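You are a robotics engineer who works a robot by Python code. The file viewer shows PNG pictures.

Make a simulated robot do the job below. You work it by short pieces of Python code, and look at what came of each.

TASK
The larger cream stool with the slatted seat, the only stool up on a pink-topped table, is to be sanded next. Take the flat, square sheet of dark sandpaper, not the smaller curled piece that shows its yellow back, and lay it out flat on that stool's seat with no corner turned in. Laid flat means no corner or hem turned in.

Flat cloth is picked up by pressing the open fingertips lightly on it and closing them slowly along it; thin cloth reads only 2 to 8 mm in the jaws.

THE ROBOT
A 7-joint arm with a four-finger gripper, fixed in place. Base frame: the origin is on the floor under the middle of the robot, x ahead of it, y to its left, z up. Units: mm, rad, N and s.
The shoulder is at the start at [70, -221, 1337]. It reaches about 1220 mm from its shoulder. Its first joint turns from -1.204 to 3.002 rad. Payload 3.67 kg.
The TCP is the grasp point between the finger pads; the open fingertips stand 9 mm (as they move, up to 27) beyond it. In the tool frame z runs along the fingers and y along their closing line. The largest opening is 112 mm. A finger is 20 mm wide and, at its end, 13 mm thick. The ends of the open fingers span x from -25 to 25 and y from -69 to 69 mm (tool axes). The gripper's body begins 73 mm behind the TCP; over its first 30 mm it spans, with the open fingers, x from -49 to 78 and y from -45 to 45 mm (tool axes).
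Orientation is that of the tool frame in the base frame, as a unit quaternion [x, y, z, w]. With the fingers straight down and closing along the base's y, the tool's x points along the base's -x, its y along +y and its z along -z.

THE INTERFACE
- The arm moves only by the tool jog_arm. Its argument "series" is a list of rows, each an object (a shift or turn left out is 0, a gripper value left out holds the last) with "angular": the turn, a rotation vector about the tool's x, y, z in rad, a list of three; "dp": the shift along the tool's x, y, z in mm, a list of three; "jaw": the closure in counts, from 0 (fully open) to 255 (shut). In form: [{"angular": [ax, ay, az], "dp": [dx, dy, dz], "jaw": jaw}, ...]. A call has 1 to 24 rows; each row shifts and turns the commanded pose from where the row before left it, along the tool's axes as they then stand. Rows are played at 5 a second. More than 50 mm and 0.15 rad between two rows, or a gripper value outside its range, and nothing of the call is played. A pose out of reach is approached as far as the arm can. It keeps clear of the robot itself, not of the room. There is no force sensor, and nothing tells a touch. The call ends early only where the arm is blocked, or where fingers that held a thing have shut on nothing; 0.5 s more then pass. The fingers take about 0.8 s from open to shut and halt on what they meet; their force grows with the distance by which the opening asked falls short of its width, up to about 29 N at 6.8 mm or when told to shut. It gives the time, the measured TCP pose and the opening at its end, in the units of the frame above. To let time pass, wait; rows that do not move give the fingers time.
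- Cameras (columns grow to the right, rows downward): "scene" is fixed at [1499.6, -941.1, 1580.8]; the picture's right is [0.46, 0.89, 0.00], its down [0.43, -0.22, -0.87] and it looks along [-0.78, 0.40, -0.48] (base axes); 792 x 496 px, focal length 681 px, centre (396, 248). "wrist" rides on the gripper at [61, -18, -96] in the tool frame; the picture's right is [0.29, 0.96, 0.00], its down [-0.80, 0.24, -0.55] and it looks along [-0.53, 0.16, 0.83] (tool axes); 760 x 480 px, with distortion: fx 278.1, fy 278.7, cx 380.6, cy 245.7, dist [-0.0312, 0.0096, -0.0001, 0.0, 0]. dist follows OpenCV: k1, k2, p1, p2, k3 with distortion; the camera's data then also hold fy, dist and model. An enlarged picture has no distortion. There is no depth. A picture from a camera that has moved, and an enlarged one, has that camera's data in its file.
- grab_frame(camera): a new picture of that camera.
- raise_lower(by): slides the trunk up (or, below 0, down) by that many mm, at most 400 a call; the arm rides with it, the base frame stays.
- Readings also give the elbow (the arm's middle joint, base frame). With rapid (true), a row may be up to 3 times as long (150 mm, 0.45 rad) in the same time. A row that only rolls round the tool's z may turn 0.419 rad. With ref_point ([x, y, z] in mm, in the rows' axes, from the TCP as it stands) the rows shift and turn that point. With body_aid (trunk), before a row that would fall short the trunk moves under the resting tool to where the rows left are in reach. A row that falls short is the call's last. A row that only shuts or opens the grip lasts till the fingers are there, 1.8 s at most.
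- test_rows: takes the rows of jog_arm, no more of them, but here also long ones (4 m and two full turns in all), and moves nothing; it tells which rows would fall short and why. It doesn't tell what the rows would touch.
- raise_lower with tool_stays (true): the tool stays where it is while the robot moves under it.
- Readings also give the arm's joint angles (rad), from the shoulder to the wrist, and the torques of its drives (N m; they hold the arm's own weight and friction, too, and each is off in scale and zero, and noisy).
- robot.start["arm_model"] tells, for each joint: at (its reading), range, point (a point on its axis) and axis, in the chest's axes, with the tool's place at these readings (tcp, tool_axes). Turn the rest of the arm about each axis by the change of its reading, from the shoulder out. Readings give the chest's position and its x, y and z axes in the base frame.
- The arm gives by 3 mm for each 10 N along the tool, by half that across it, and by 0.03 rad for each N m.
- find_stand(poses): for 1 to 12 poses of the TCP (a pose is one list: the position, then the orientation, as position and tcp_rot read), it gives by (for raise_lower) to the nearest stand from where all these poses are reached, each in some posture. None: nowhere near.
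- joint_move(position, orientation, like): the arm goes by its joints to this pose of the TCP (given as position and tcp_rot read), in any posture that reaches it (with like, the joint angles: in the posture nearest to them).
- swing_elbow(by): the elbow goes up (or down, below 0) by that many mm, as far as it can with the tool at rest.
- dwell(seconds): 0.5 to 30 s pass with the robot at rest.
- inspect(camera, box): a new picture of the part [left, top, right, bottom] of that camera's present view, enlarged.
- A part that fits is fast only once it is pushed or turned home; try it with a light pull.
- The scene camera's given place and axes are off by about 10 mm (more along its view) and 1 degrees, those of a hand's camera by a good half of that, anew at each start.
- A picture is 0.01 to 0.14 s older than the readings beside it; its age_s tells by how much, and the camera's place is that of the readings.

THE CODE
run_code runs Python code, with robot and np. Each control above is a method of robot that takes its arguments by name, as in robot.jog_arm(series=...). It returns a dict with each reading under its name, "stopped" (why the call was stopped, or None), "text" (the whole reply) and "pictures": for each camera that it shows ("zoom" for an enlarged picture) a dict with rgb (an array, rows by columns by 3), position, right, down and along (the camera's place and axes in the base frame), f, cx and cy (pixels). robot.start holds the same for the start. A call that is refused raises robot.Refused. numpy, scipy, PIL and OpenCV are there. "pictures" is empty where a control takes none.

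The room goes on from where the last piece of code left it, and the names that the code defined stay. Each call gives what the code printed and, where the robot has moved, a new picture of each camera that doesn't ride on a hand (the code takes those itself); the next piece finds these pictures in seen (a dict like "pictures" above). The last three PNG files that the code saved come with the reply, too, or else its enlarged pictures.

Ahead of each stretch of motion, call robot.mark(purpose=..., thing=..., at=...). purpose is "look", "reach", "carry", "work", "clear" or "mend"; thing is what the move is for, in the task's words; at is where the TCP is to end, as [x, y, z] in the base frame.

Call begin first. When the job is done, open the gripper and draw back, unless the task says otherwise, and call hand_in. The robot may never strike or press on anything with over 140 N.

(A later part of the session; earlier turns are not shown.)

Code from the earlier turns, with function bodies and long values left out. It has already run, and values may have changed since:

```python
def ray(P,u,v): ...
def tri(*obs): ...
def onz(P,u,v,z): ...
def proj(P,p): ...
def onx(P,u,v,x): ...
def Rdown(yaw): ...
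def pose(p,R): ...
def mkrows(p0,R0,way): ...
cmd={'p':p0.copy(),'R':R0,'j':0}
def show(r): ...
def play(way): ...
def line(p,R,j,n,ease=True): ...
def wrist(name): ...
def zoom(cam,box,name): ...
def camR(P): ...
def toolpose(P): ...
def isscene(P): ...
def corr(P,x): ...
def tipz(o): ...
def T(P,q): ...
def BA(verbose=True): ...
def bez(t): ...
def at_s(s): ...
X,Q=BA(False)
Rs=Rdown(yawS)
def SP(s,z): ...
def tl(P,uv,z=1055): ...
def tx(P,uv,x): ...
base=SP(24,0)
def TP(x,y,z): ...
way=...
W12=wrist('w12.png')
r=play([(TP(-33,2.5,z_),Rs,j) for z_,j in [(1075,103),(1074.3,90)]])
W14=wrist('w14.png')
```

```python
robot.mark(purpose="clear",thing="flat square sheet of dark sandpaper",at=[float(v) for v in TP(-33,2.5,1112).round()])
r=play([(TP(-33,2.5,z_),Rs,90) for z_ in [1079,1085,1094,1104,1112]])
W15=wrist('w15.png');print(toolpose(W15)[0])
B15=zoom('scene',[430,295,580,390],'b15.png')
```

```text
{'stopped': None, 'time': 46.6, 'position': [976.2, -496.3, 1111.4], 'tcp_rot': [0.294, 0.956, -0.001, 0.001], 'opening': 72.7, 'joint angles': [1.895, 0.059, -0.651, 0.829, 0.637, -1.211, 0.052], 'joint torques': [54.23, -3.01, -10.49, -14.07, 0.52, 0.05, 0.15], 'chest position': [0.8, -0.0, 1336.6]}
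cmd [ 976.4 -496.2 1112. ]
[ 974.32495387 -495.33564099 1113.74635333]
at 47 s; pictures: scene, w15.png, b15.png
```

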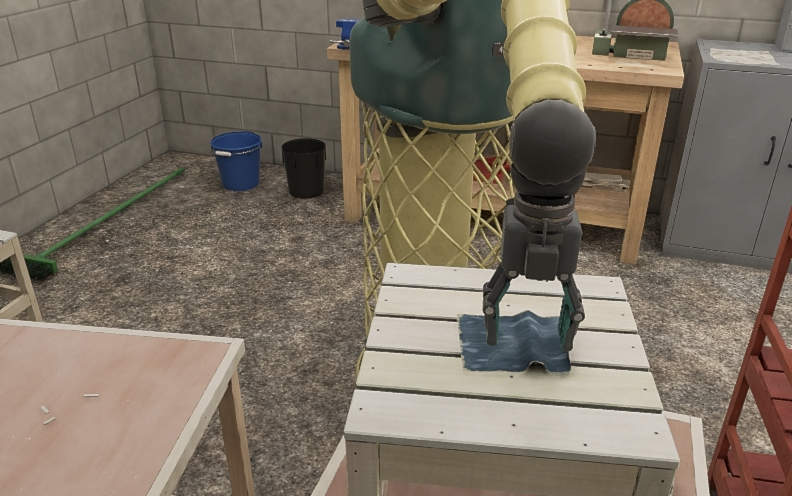

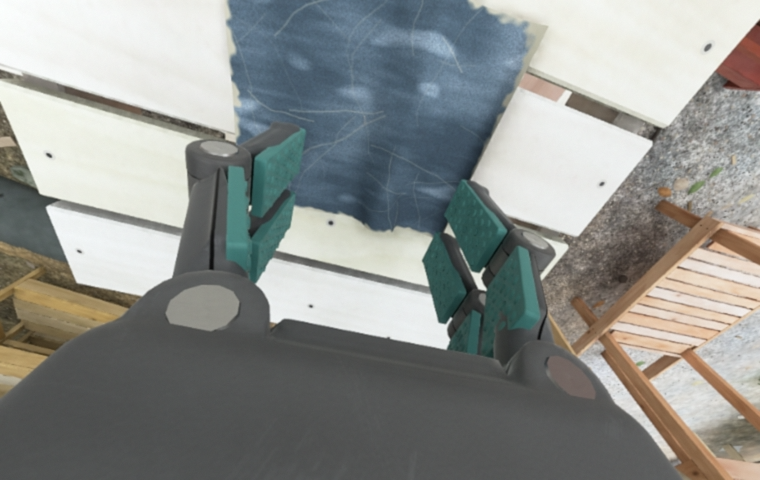

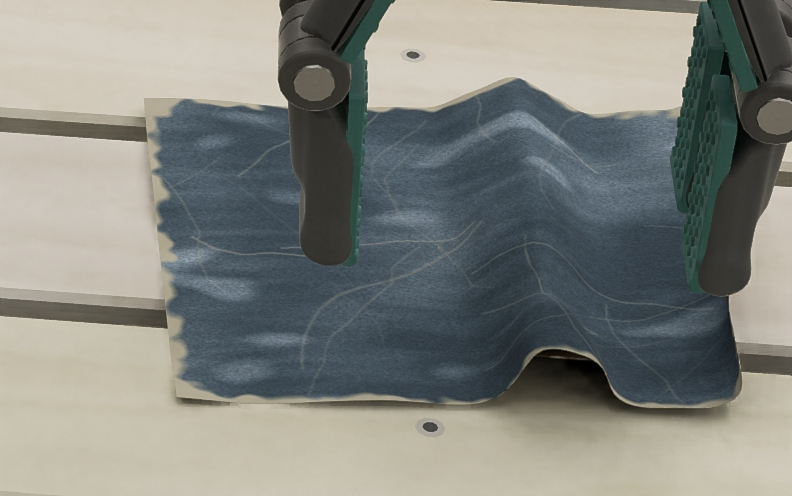

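```python
def loc(q): 
    v=Rs.inv().apply(np.array(q)-base);return np.array([v[0],v[1],q[2]]).round(1)
A15=zoom('wrist',[190,0,590,260],'a15.png')
Bc=corr(B15,X);Wc=corr(W15,X)
for n,uv,z_ in [('FL',(145,98),1055),('NL',(177,398),1056),('NR',(735,400),1057),('near base L',(490,402),1055),('near base R',(622,403),1055),('far base L',(432,108),1055),('far base R',(580,113),1055),('far top',(517,78),1066),('mid top',(527,243),1066),('near top',(560,348),1069)]: print(n,loc(onz(Bc,*uv,z_)))
print('FR',loc(onz(Wc,547,26,1056)))
for a,b in [((527,243),(405,162)),((543,293),(408,196)),((599,173),(462,73)),((482,222),(386,114))]:
    q,er=tri((Bc,*a),(Wc,*b));print(loc(q),er)
```

```text
FL [  54.7  -85.6 1055. ]
NL [ -65.9  -73.3 1056. ]
NR [ -52.4   52.4 1057. ]
near base L [ -57.4   -2.6 1055. ]
near base R [ -54.1   27.3 1055. ]
far base L [  59.1  -12.4 1055. ]
far base R [  61.5   25.1 1055. ]
far top [  59.1    8.1 1066. ]
mid top [ -10.8    7.  1066. ]
near top [ -53.7   11.9 1069. ]
FR [  63.4   57.6 1056. ]
[ -12.4   10.8 1067.9] [4.0, 4.0]
[ -30.2   16.2 1068. ] [6.7, 6.7]
[  34.3   28.3 1055.9] [0.3, 0.3]
[   5.7   -2.  1059.2] [0.3, 0.3]
at 47 s; pictures: a15.png
```

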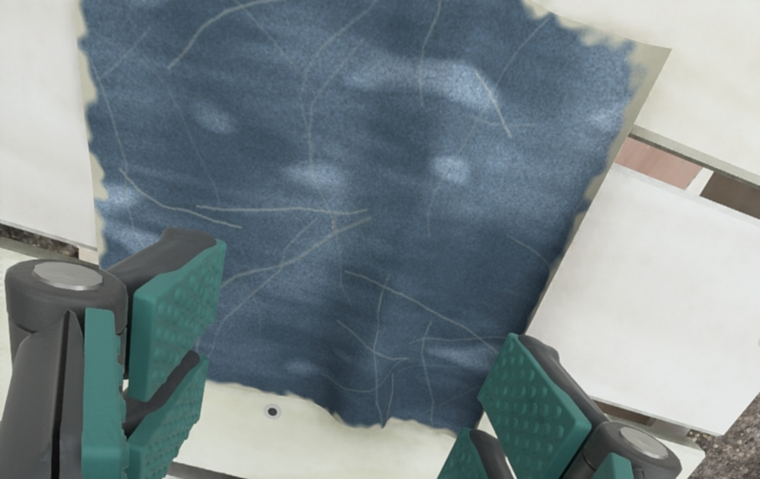

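```python
robot.mark(purpose="work",thing="flat square sheet of dark sandpaper",at=[float(v) for v in TP(-60,11,1073).round()])
way=[(TP(-44,6,1111),Rs,125),(TP(-55,10,1106),Rs,160),(TP(-60,11,1098),Rs,178),(TP(-60,11,1089),Rs,178),(TP(-60,11,1082),Rs,178),(TP(-60,11,1077.5),Rs,178),(TP(-60,11,1074.5),Rs,178)]
tt=robot.test_rows(series=mkrows(cmd['p'],cmd['R'],way))['text'];print(tt)
if 'every row' in tt:
    r=play(way)
    W16=wrist('w16.png')
    B16=zoom('scene',[430,295,590,400],'b16.png')
```

```text
every row is in reach
{'stopped': None, 'time': 48.1, 'position': [1003.8, -503.2, 1083.3], 'tcp_rot': [0.294, 0.956, -0.002, 0.001], 'opening': 33.4, 'joint angles': [1.78, 0.124, -0.637, 0.611, 0.625, -1.274, 0.119], 'joint torques': [41.41, -1.44, -5.5, -8.15, 0.59, -0.7, 0.1], 'chest position': [-0.4, 0.3, 1336.5]}
cmd [1003.5 -504.2 1074.5]
at 48 s; pictures: scene, w16.png, b16.png
```

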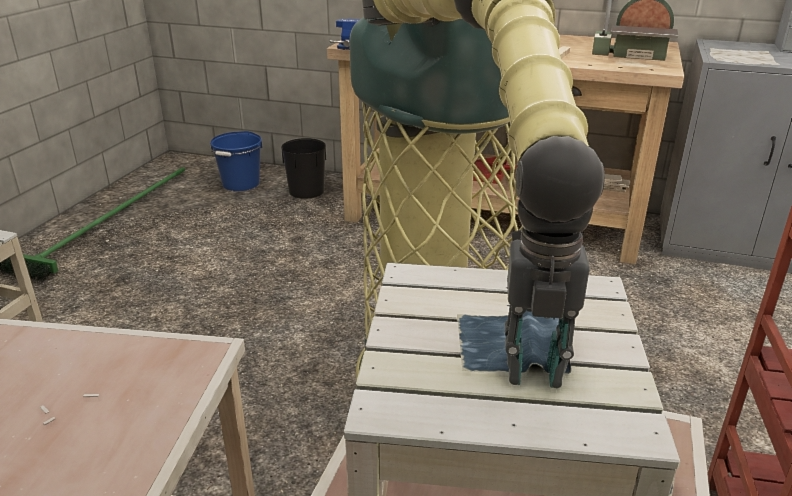

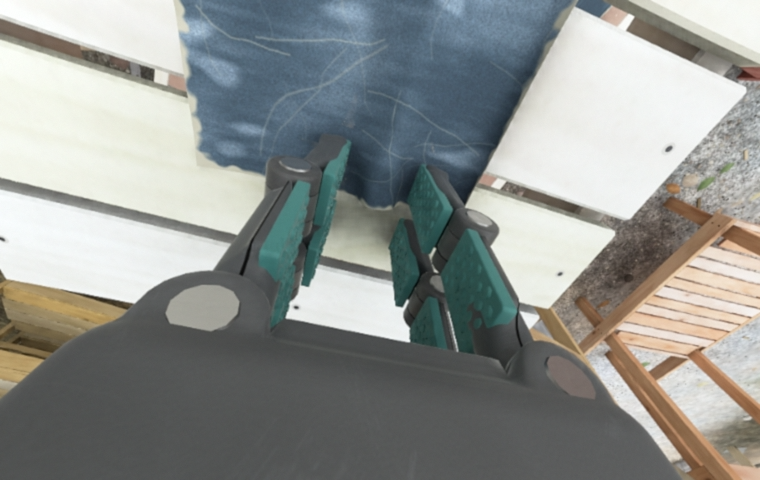

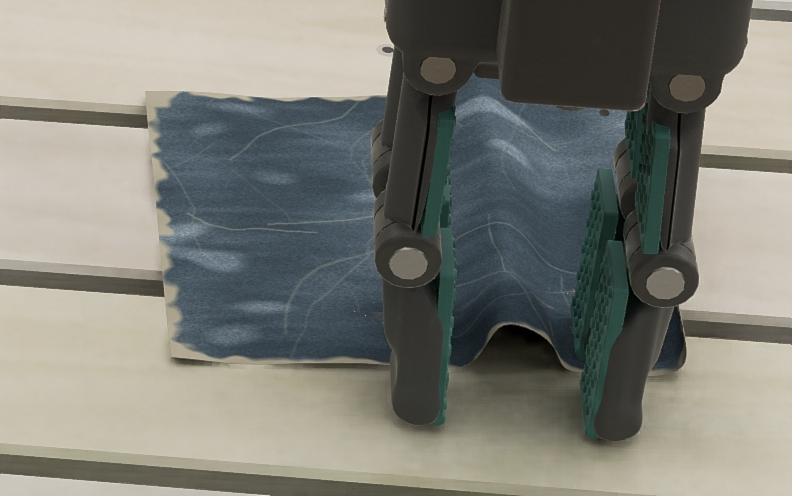

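```python
r=play([(TP(-60,11,z_),Rs,j) for z_,j in [(1074.3,164),(1074,150),(1073.5,136),(1073,122)]])
W17=wrist('w17.png')
B17=zoom('scene',[430,295,590,400],'b17.png')
```

```text
{'stopped': None, 'time': 54.7, 'position': [1003.3, -503.2, 1081.4], 'tcp_rot': [0.292, 0.956, 0.001, 0.003], 'opening': 59.6, 'joint angles': [1.78, 0.124, -0.634, 0.616, 0.627, -1.267, 0.112], 'joint torques': [45.85, -1.44, -6.78, -10.2, 0.74, 0.02, 0.12], 'chest position': [-0.3, 0.3, 1336.3]}
cmd [1003.5 -504.2 1073. ]
at 55 s; pictures: scene, w17.png, b17.png
```

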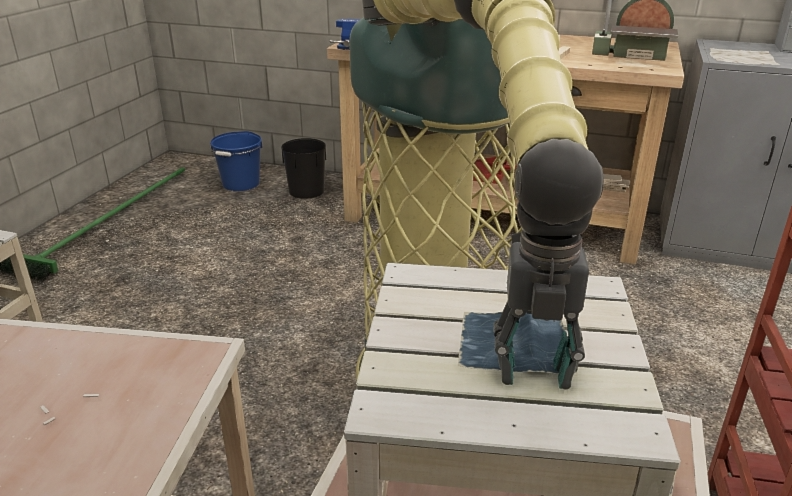

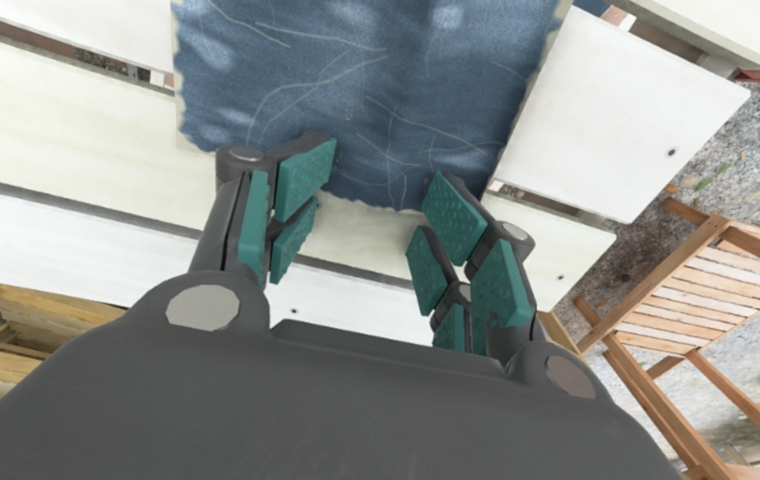

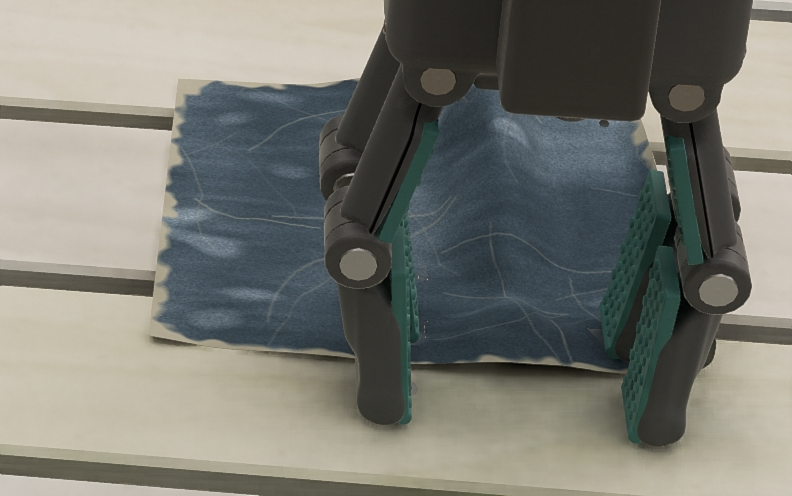

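```python
robot.mark(purpose="clear",thing="flat square sheet of dark sandpaper",at=[float(v) for v in TP(-45,11,1125).round()])
r=play([(TP(x_,11,z_),Rs,122) for x_,z_ in [(-60,1077),(-60,1081),(-60,1085),(-60,1092),(-57,1103),(-51,1115),(-45,1125)]])
W18=wrist('w18.png')
B18=zoom('scene',[430,295,590,400],'b18.png')
```

```text
{'stopped': None, 'time': 56.7, 'position': [990.9, -496.3, 1125.2], 'tcp_rot': [0.291, 0.957, 0.001, 0.001], 'opening': 58.6, 'joint angles': [1.871, 0.075, -0.667, 0.738, 0.646, -1.267, 0.075], 'joint torques': [55.09, -2.62, -10.0, -14.85, 0.49, -0.08, 0.23], 'chest position': [1.5, 0.3, 1336.9]}
cmd [ 991.1 -495.8 1125. ]
at 57 s; pictures: scene, w18.png, b18.png
```

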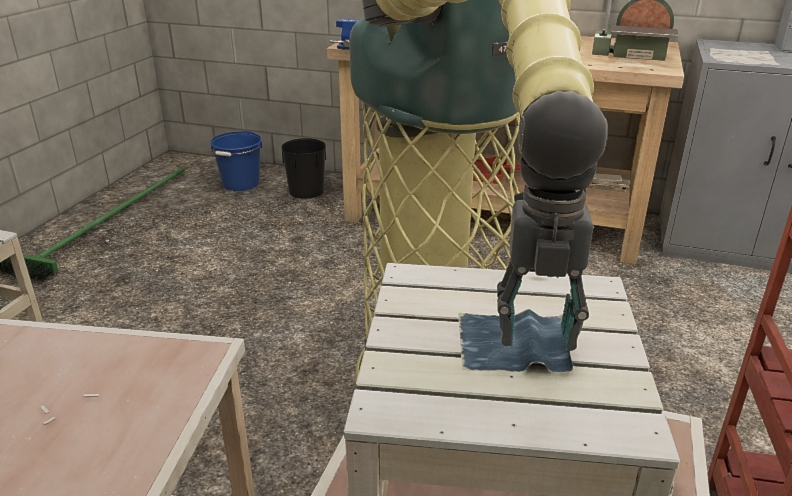

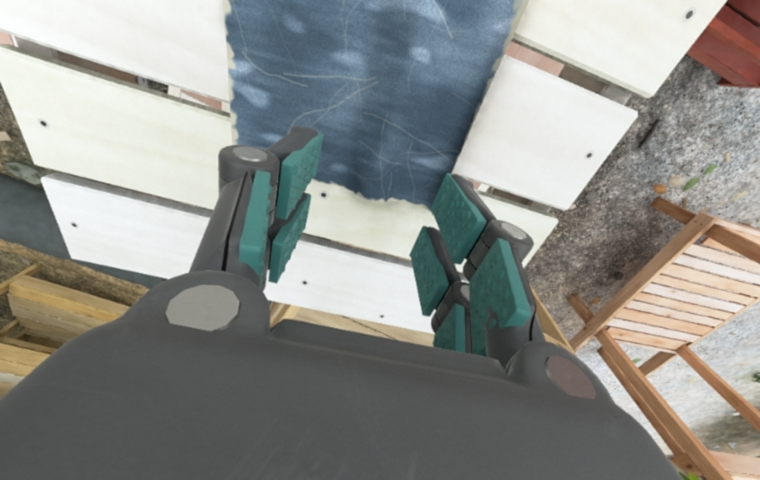

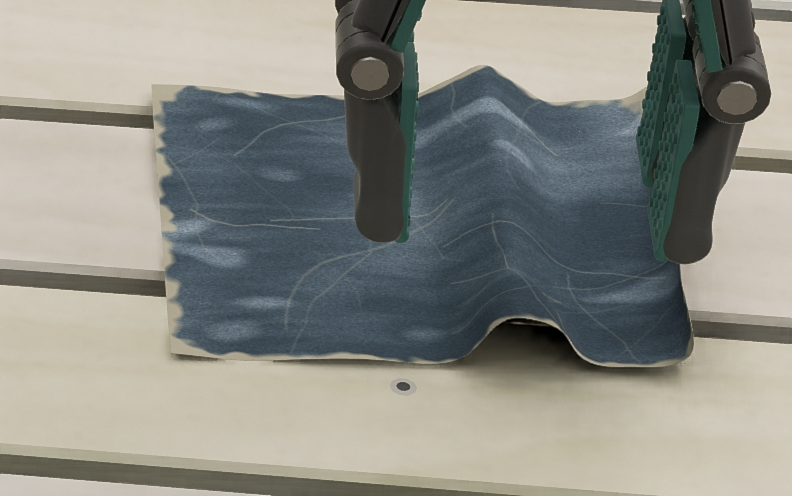

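```python
C18=zoom('scene',[510,330,590,382],'c18.png')
A18=zoom('wrist',[200,0,580,250],'a18.png')
Bc=corr(B18,X)
for n,uv,z_ in [('FL',(152,84),1056),('NL',(171,353),1056),('NR',(692,340),1062),('FR',(645,88),1058),('near base L',(455,360),1055),('near base R',(590,362),1055)]: print(n,loc(onz(Bc,*uv,z_)))
```

```text
FL [  55.8  -83.8 1056. ]
NL [ -63.1  -74.2 1056. ]
NR [ -49.6   55.2 1062. ]
FR [  67.8   54.8 1058. ]
near base L [ -55.9   -3.1 1055. ]
near base R [ -52.6   30.6 1055. ]
at 57 s; pictures: c18.png, a18.png
```

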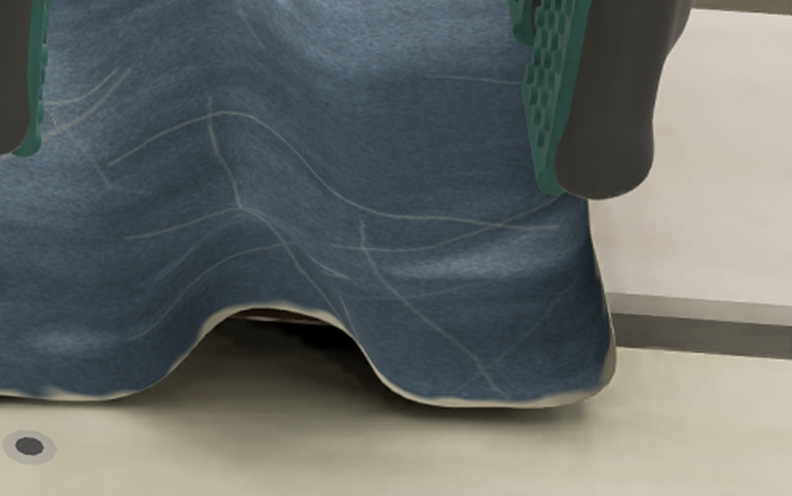

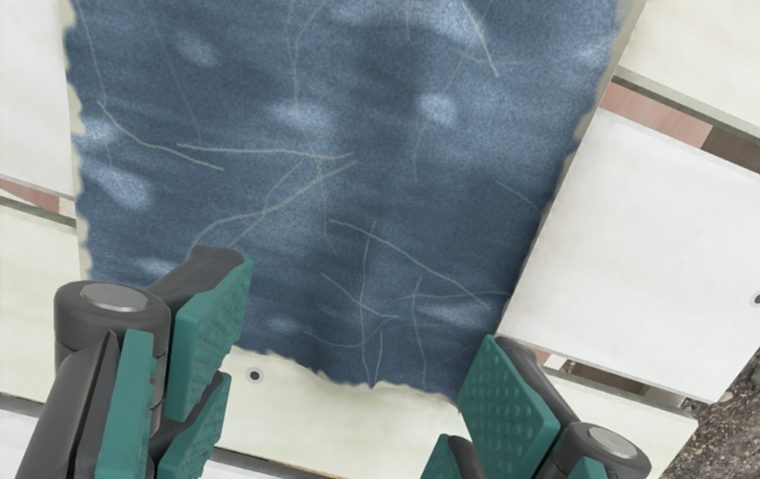

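```python
ft=loc(onz(Bc,487,66,1068));nt=loc(onz(Bc,525,318,1068));print(ft,nt)
cx_,cy_=2.0,(ft[1]+nt[1])/2-1
dirv=Rs.apply([ft[0]-nt[0],ft[1]-nt[1],0]);yawI=np.degrees(np.arctan2(dirv[1],dirv[0]))-90;print(yawI,cy_)
Ri=Rdown(yawI)
robot.mark(purpose="work",thing="flat square sheet of dark sandpaper",at=[float(v) for v in TP(cx_,cy_,1076).round()])
way=line(TP(cx_,cy_,1104),Ri,208,12,ease=False)+[(TP(cx_,cy_,z_),Ri,208) for z_ in [1098,1093,1088,1084,1080,1076.5]]
tt=robot.test_rows(series=mkrows(cmd['p'],cmd['R'],way))['text'];print(tt)
if 'every row' in tt and 45<yawI<68:
    r=play(way)
    W19=wrist('w19.png')
    B19=zoom('scene',[430,295,590,400],'b19.png')
```

```text
[  58.6    9.3 1068. ] [ -53.5   13.1 1068. ]
57.998296460664534 10.2
every row is in reach
{'stopped': None, 'time': 60.5, 'position': [952.4, -469.2, 1084.3], 'tcp_rot': [-0.484, 0.875, -0.001, 0.002], 'opening': 20.2, 'joint angles': [1.986, 0.115, -0.384, 0.984, 0.356, -1.044, -1.459], 'joint torques': [42.71, -2.78, -5.15, -11.06, 0.75, -0.31, 0.26], 'chest position': [-0.4, -0.2, 1337.2]}
cmd [ 951.6 -470.2 1076.5]
at 61 s; pictures: scene, w19.png, b19.png
```

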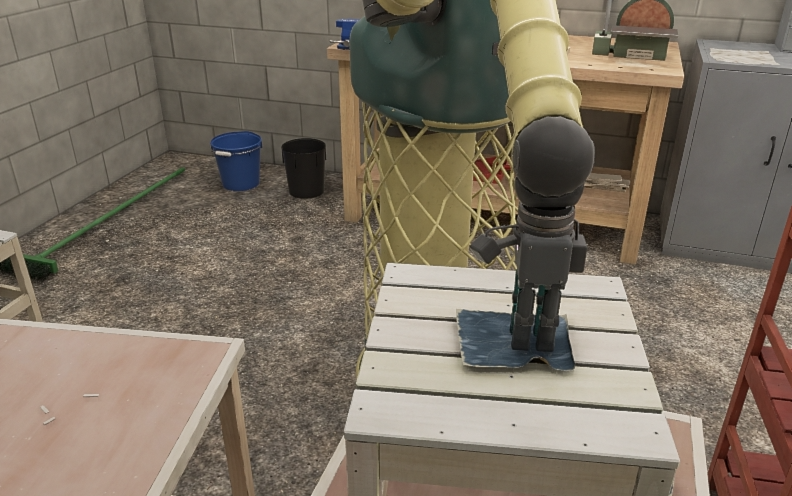

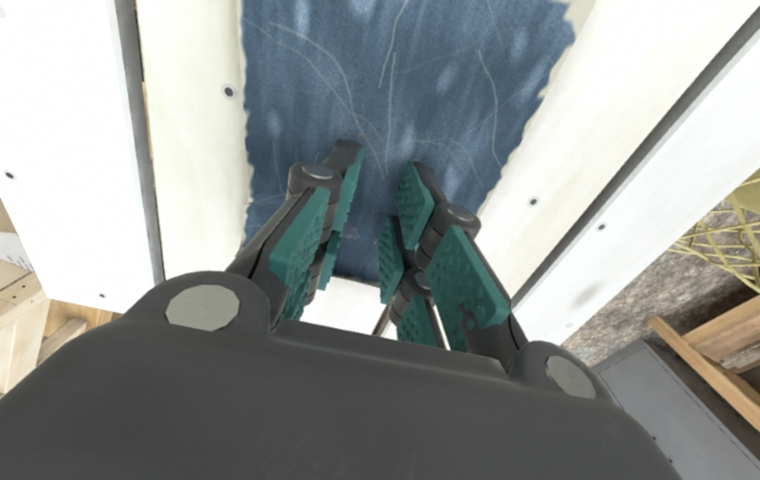

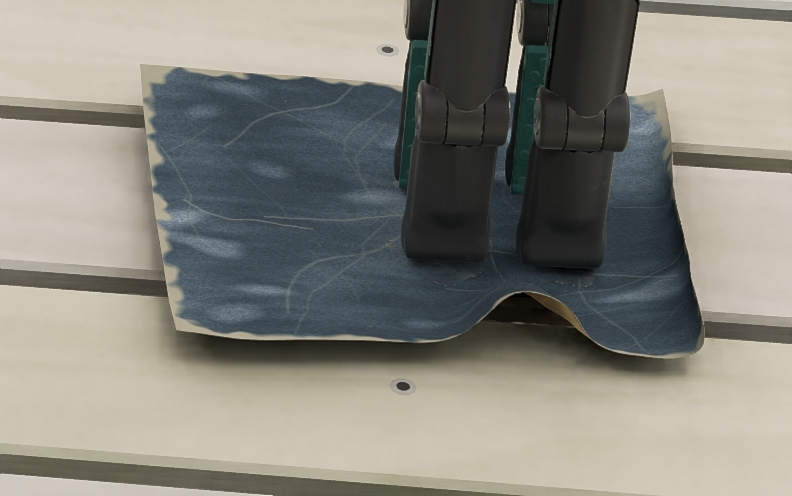

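```python
os_=[28,36,44,52,59,66,72,78,83,88,92,96]
way=[]
for i,o in enumerate(os_):
    way.append((TP(cx_-0.15*(i+1),cy_,1077.0-27+tipz(o)),Ri,(112-o)/0.437))
r=play(way)
W20=wrist('w20.png')
B20=zoom('scene',[430,295,590,400],'b20.png')
```

```text
{'stopped': None, 'time': 64.2, 'position': [952.7, -471.8, 1070.2], 'tcp_rot': [-0.486, 0.874, 0.001, 0.001], 'opening': 97.2, 'joint angles': [1.969, 0.12, -0.379, 0.976, 0.354, -1.037, -1.459], 'joint torques': [47.2, -3.0, -5.96, -12.62, 0.56, 0.05, 0.23], 'chest position': [-0.2, -0.4, 1337.0]}
cmd [ 953.1 -471.2 1066.2]
at 64 s; pictures: scene, w20.png, b20.png
```

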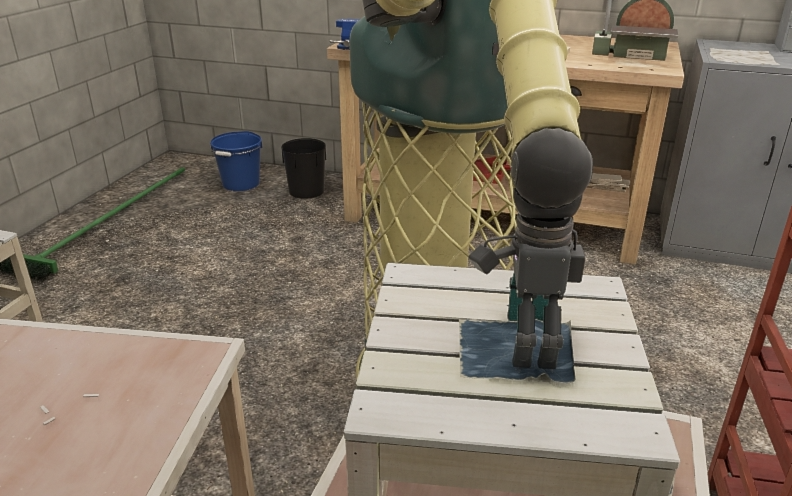

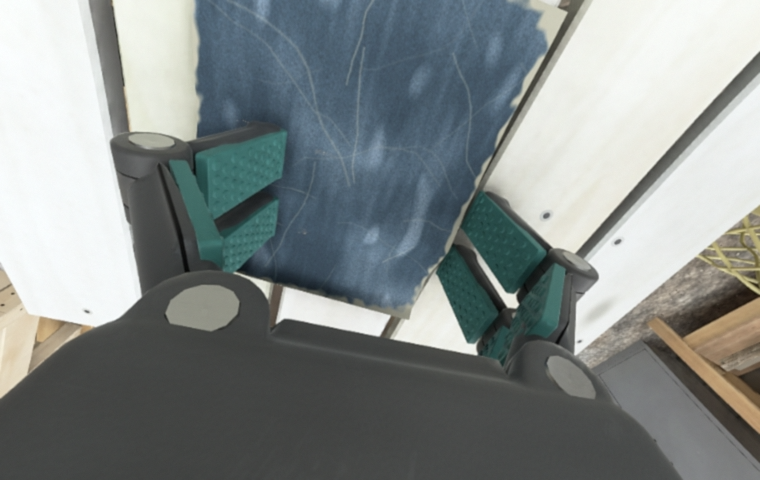

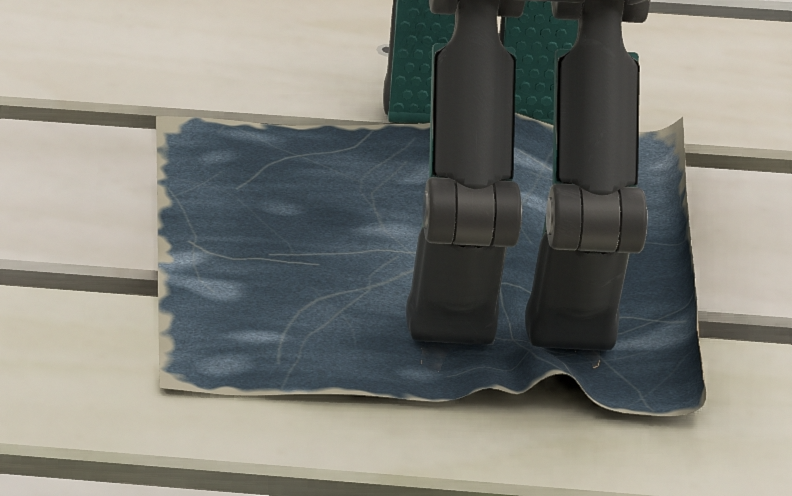

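```python
pc=cmd['p'].copy()
robot.mark(purpose="clear",thing="flat square sheet of dark sandpaper",at=[float(pc[0]),float(pc[1]),1160.])
r=play([([pc[0],pc[1],z_],Ri,j) for z_,j in [(1070,37),(1075,37),(1082,37),(1093,37),(1110,25),(1130,10),(1148,0),(1160,0)]])
W21=wrist('w21.png')
B21=zoom('scene',[430,295,590,400],'b21.png')
```

```text
{'stopped': None, 'time': 66.5, 'position': [952.8, -470.7, 1159.8], 'tcp_rot': [-0.485, 0.875, -0.002, 0.0], 'opening': 111.9, 'joint angles': [2.068, 0.103, -0.408, 0.981, 0.34, -1.133, -1.452], 'joint torques': [52.53, -4.48, -7.6, -16.46, 0.45, -0.09, 0.23], 'chest position': [1.2, -1.0, 1338.4]}
cmd [ 953.1 -471.2 1160. ]
at 66 s; pictures: scene, w21.png, b21.png
```

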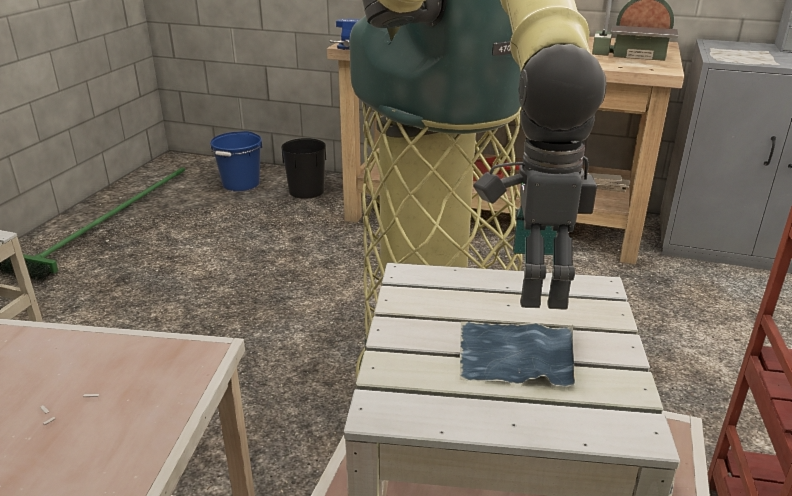

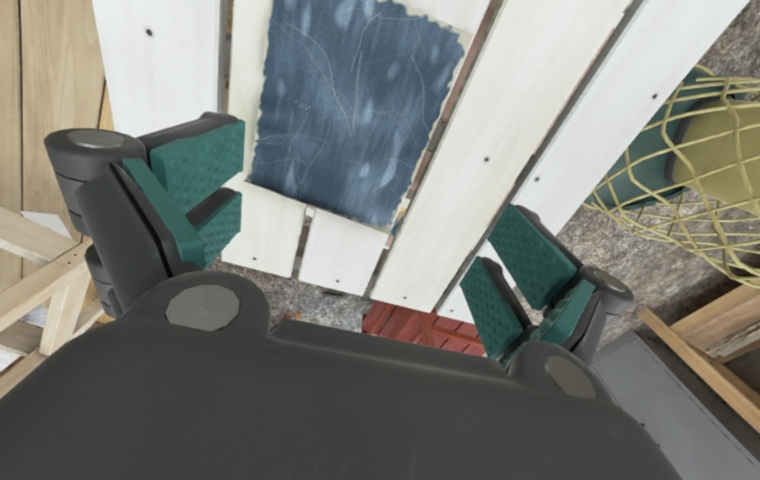

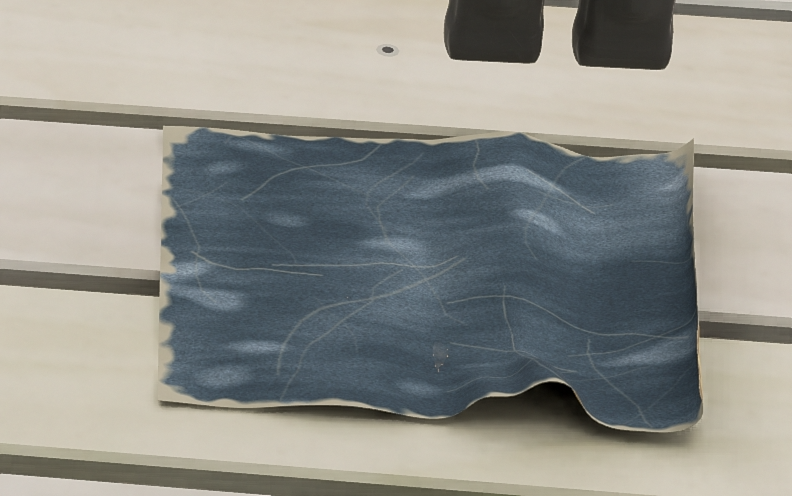

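```python
Bc=corr(B21,X)
cs=[onz(Bc,*uv,z_) for uv,z_ in [((163,126),1056),((694,139),1059),((700,403),1065),((159,400),1056)]]
print([loc(c_) for c_ in cs],[round(float(np.linalg.norm((cs[i]-cs[(i+1)%4])[:2])),1) for i in range(4)])
C21=zoom('scene',[515,345,590,395],'c21.png')
A21=zoom('wrist',[220,100,440,250],'a21.png')
A21b=zoom('wrist',[160,0,540,250],'a21b.png')
```

```text
[array([  35.5,  -79.9, 1056. ]), array([  42.9,   65.7, 1059. ]), array([ -77.7,   53.9, 1065. ]), array([ -81.6,  -76.5, 1056. ])] [145.8, 121.1, 130.5, 117.2]
at 66 s; pictures: c21.png, a21.png, a21b.png
```

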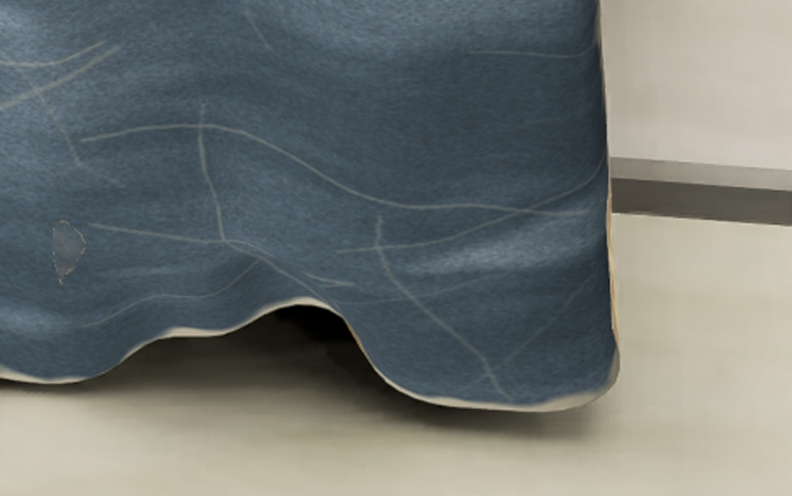

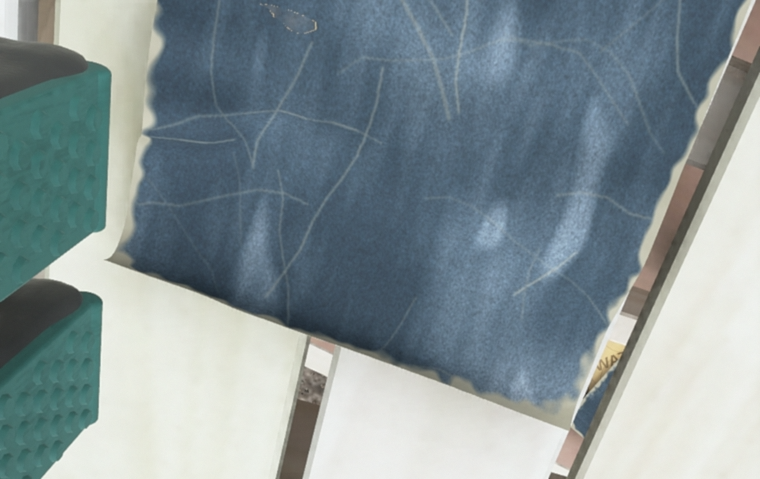

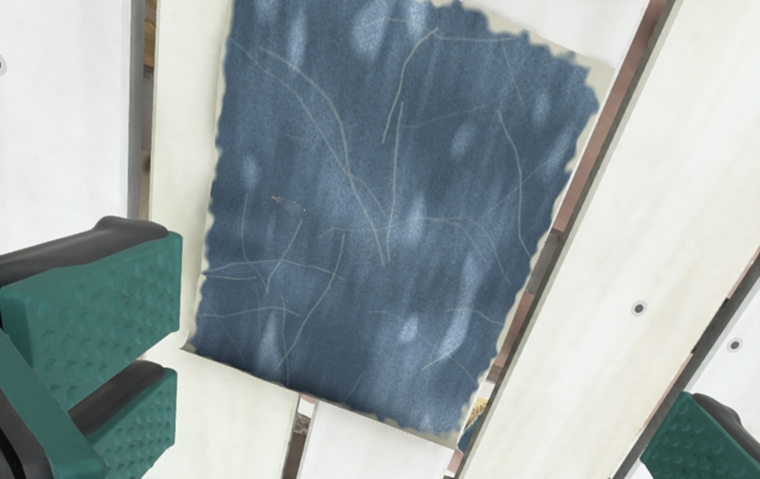

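```python
pe=[860.,-470.,1290.]
robot.mark(purpose="clear",thing="flat square sheet of dark sandpaper",at=pe)
r=play(line(pe,Ri,0,7))
B22=zoom('scene',[330,250,700,482],'b22.png')
W22=wrist('w22.png')
```

```text
{'stopped': None, 'time': 68.8, 'position': [859.2, -471.4, 1289.4], 'tcp_rot': [-0.485, 0.875, -0.002, 0.0], 'opening': 111.9, 'joint angles': [2.358, 0.044, -0.463, 1.286, 0.319, -1.136, -1.518], 'joint torques': [44.87, -6.16, -7.3, -16.39, 0.52, 0.03, 0.12], 'chest position': [1.0, -0.9, 1337.9]}
cmd [ 860. -470. 1290.]
at 69 s; pictures: scene, b22.png, w22.png
```

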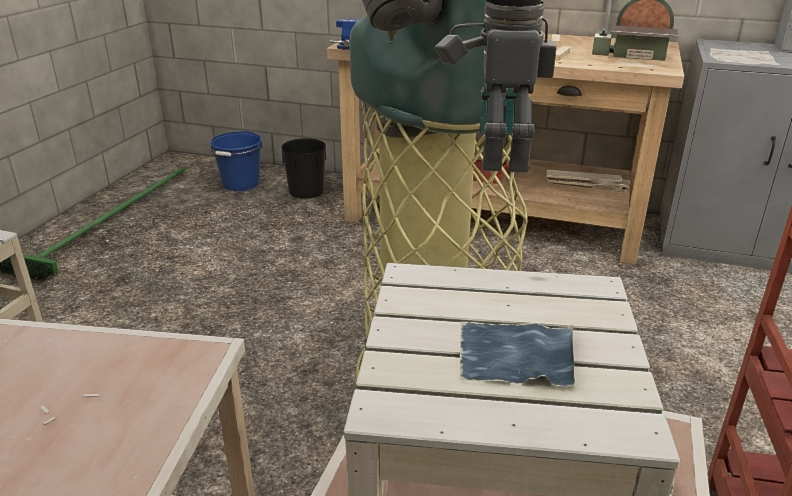

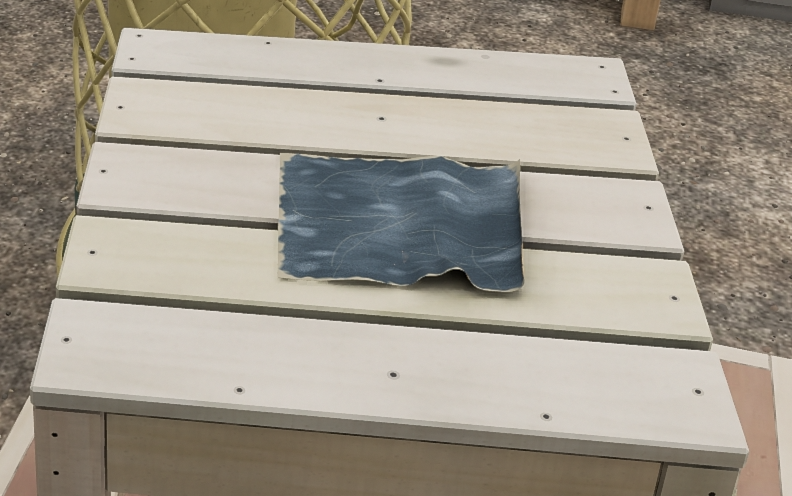

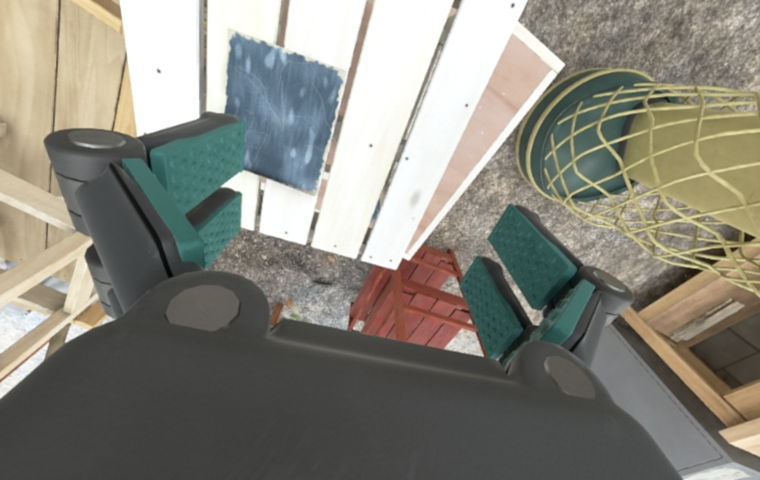

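Request:
hand_in()

```text
Handed in.
```

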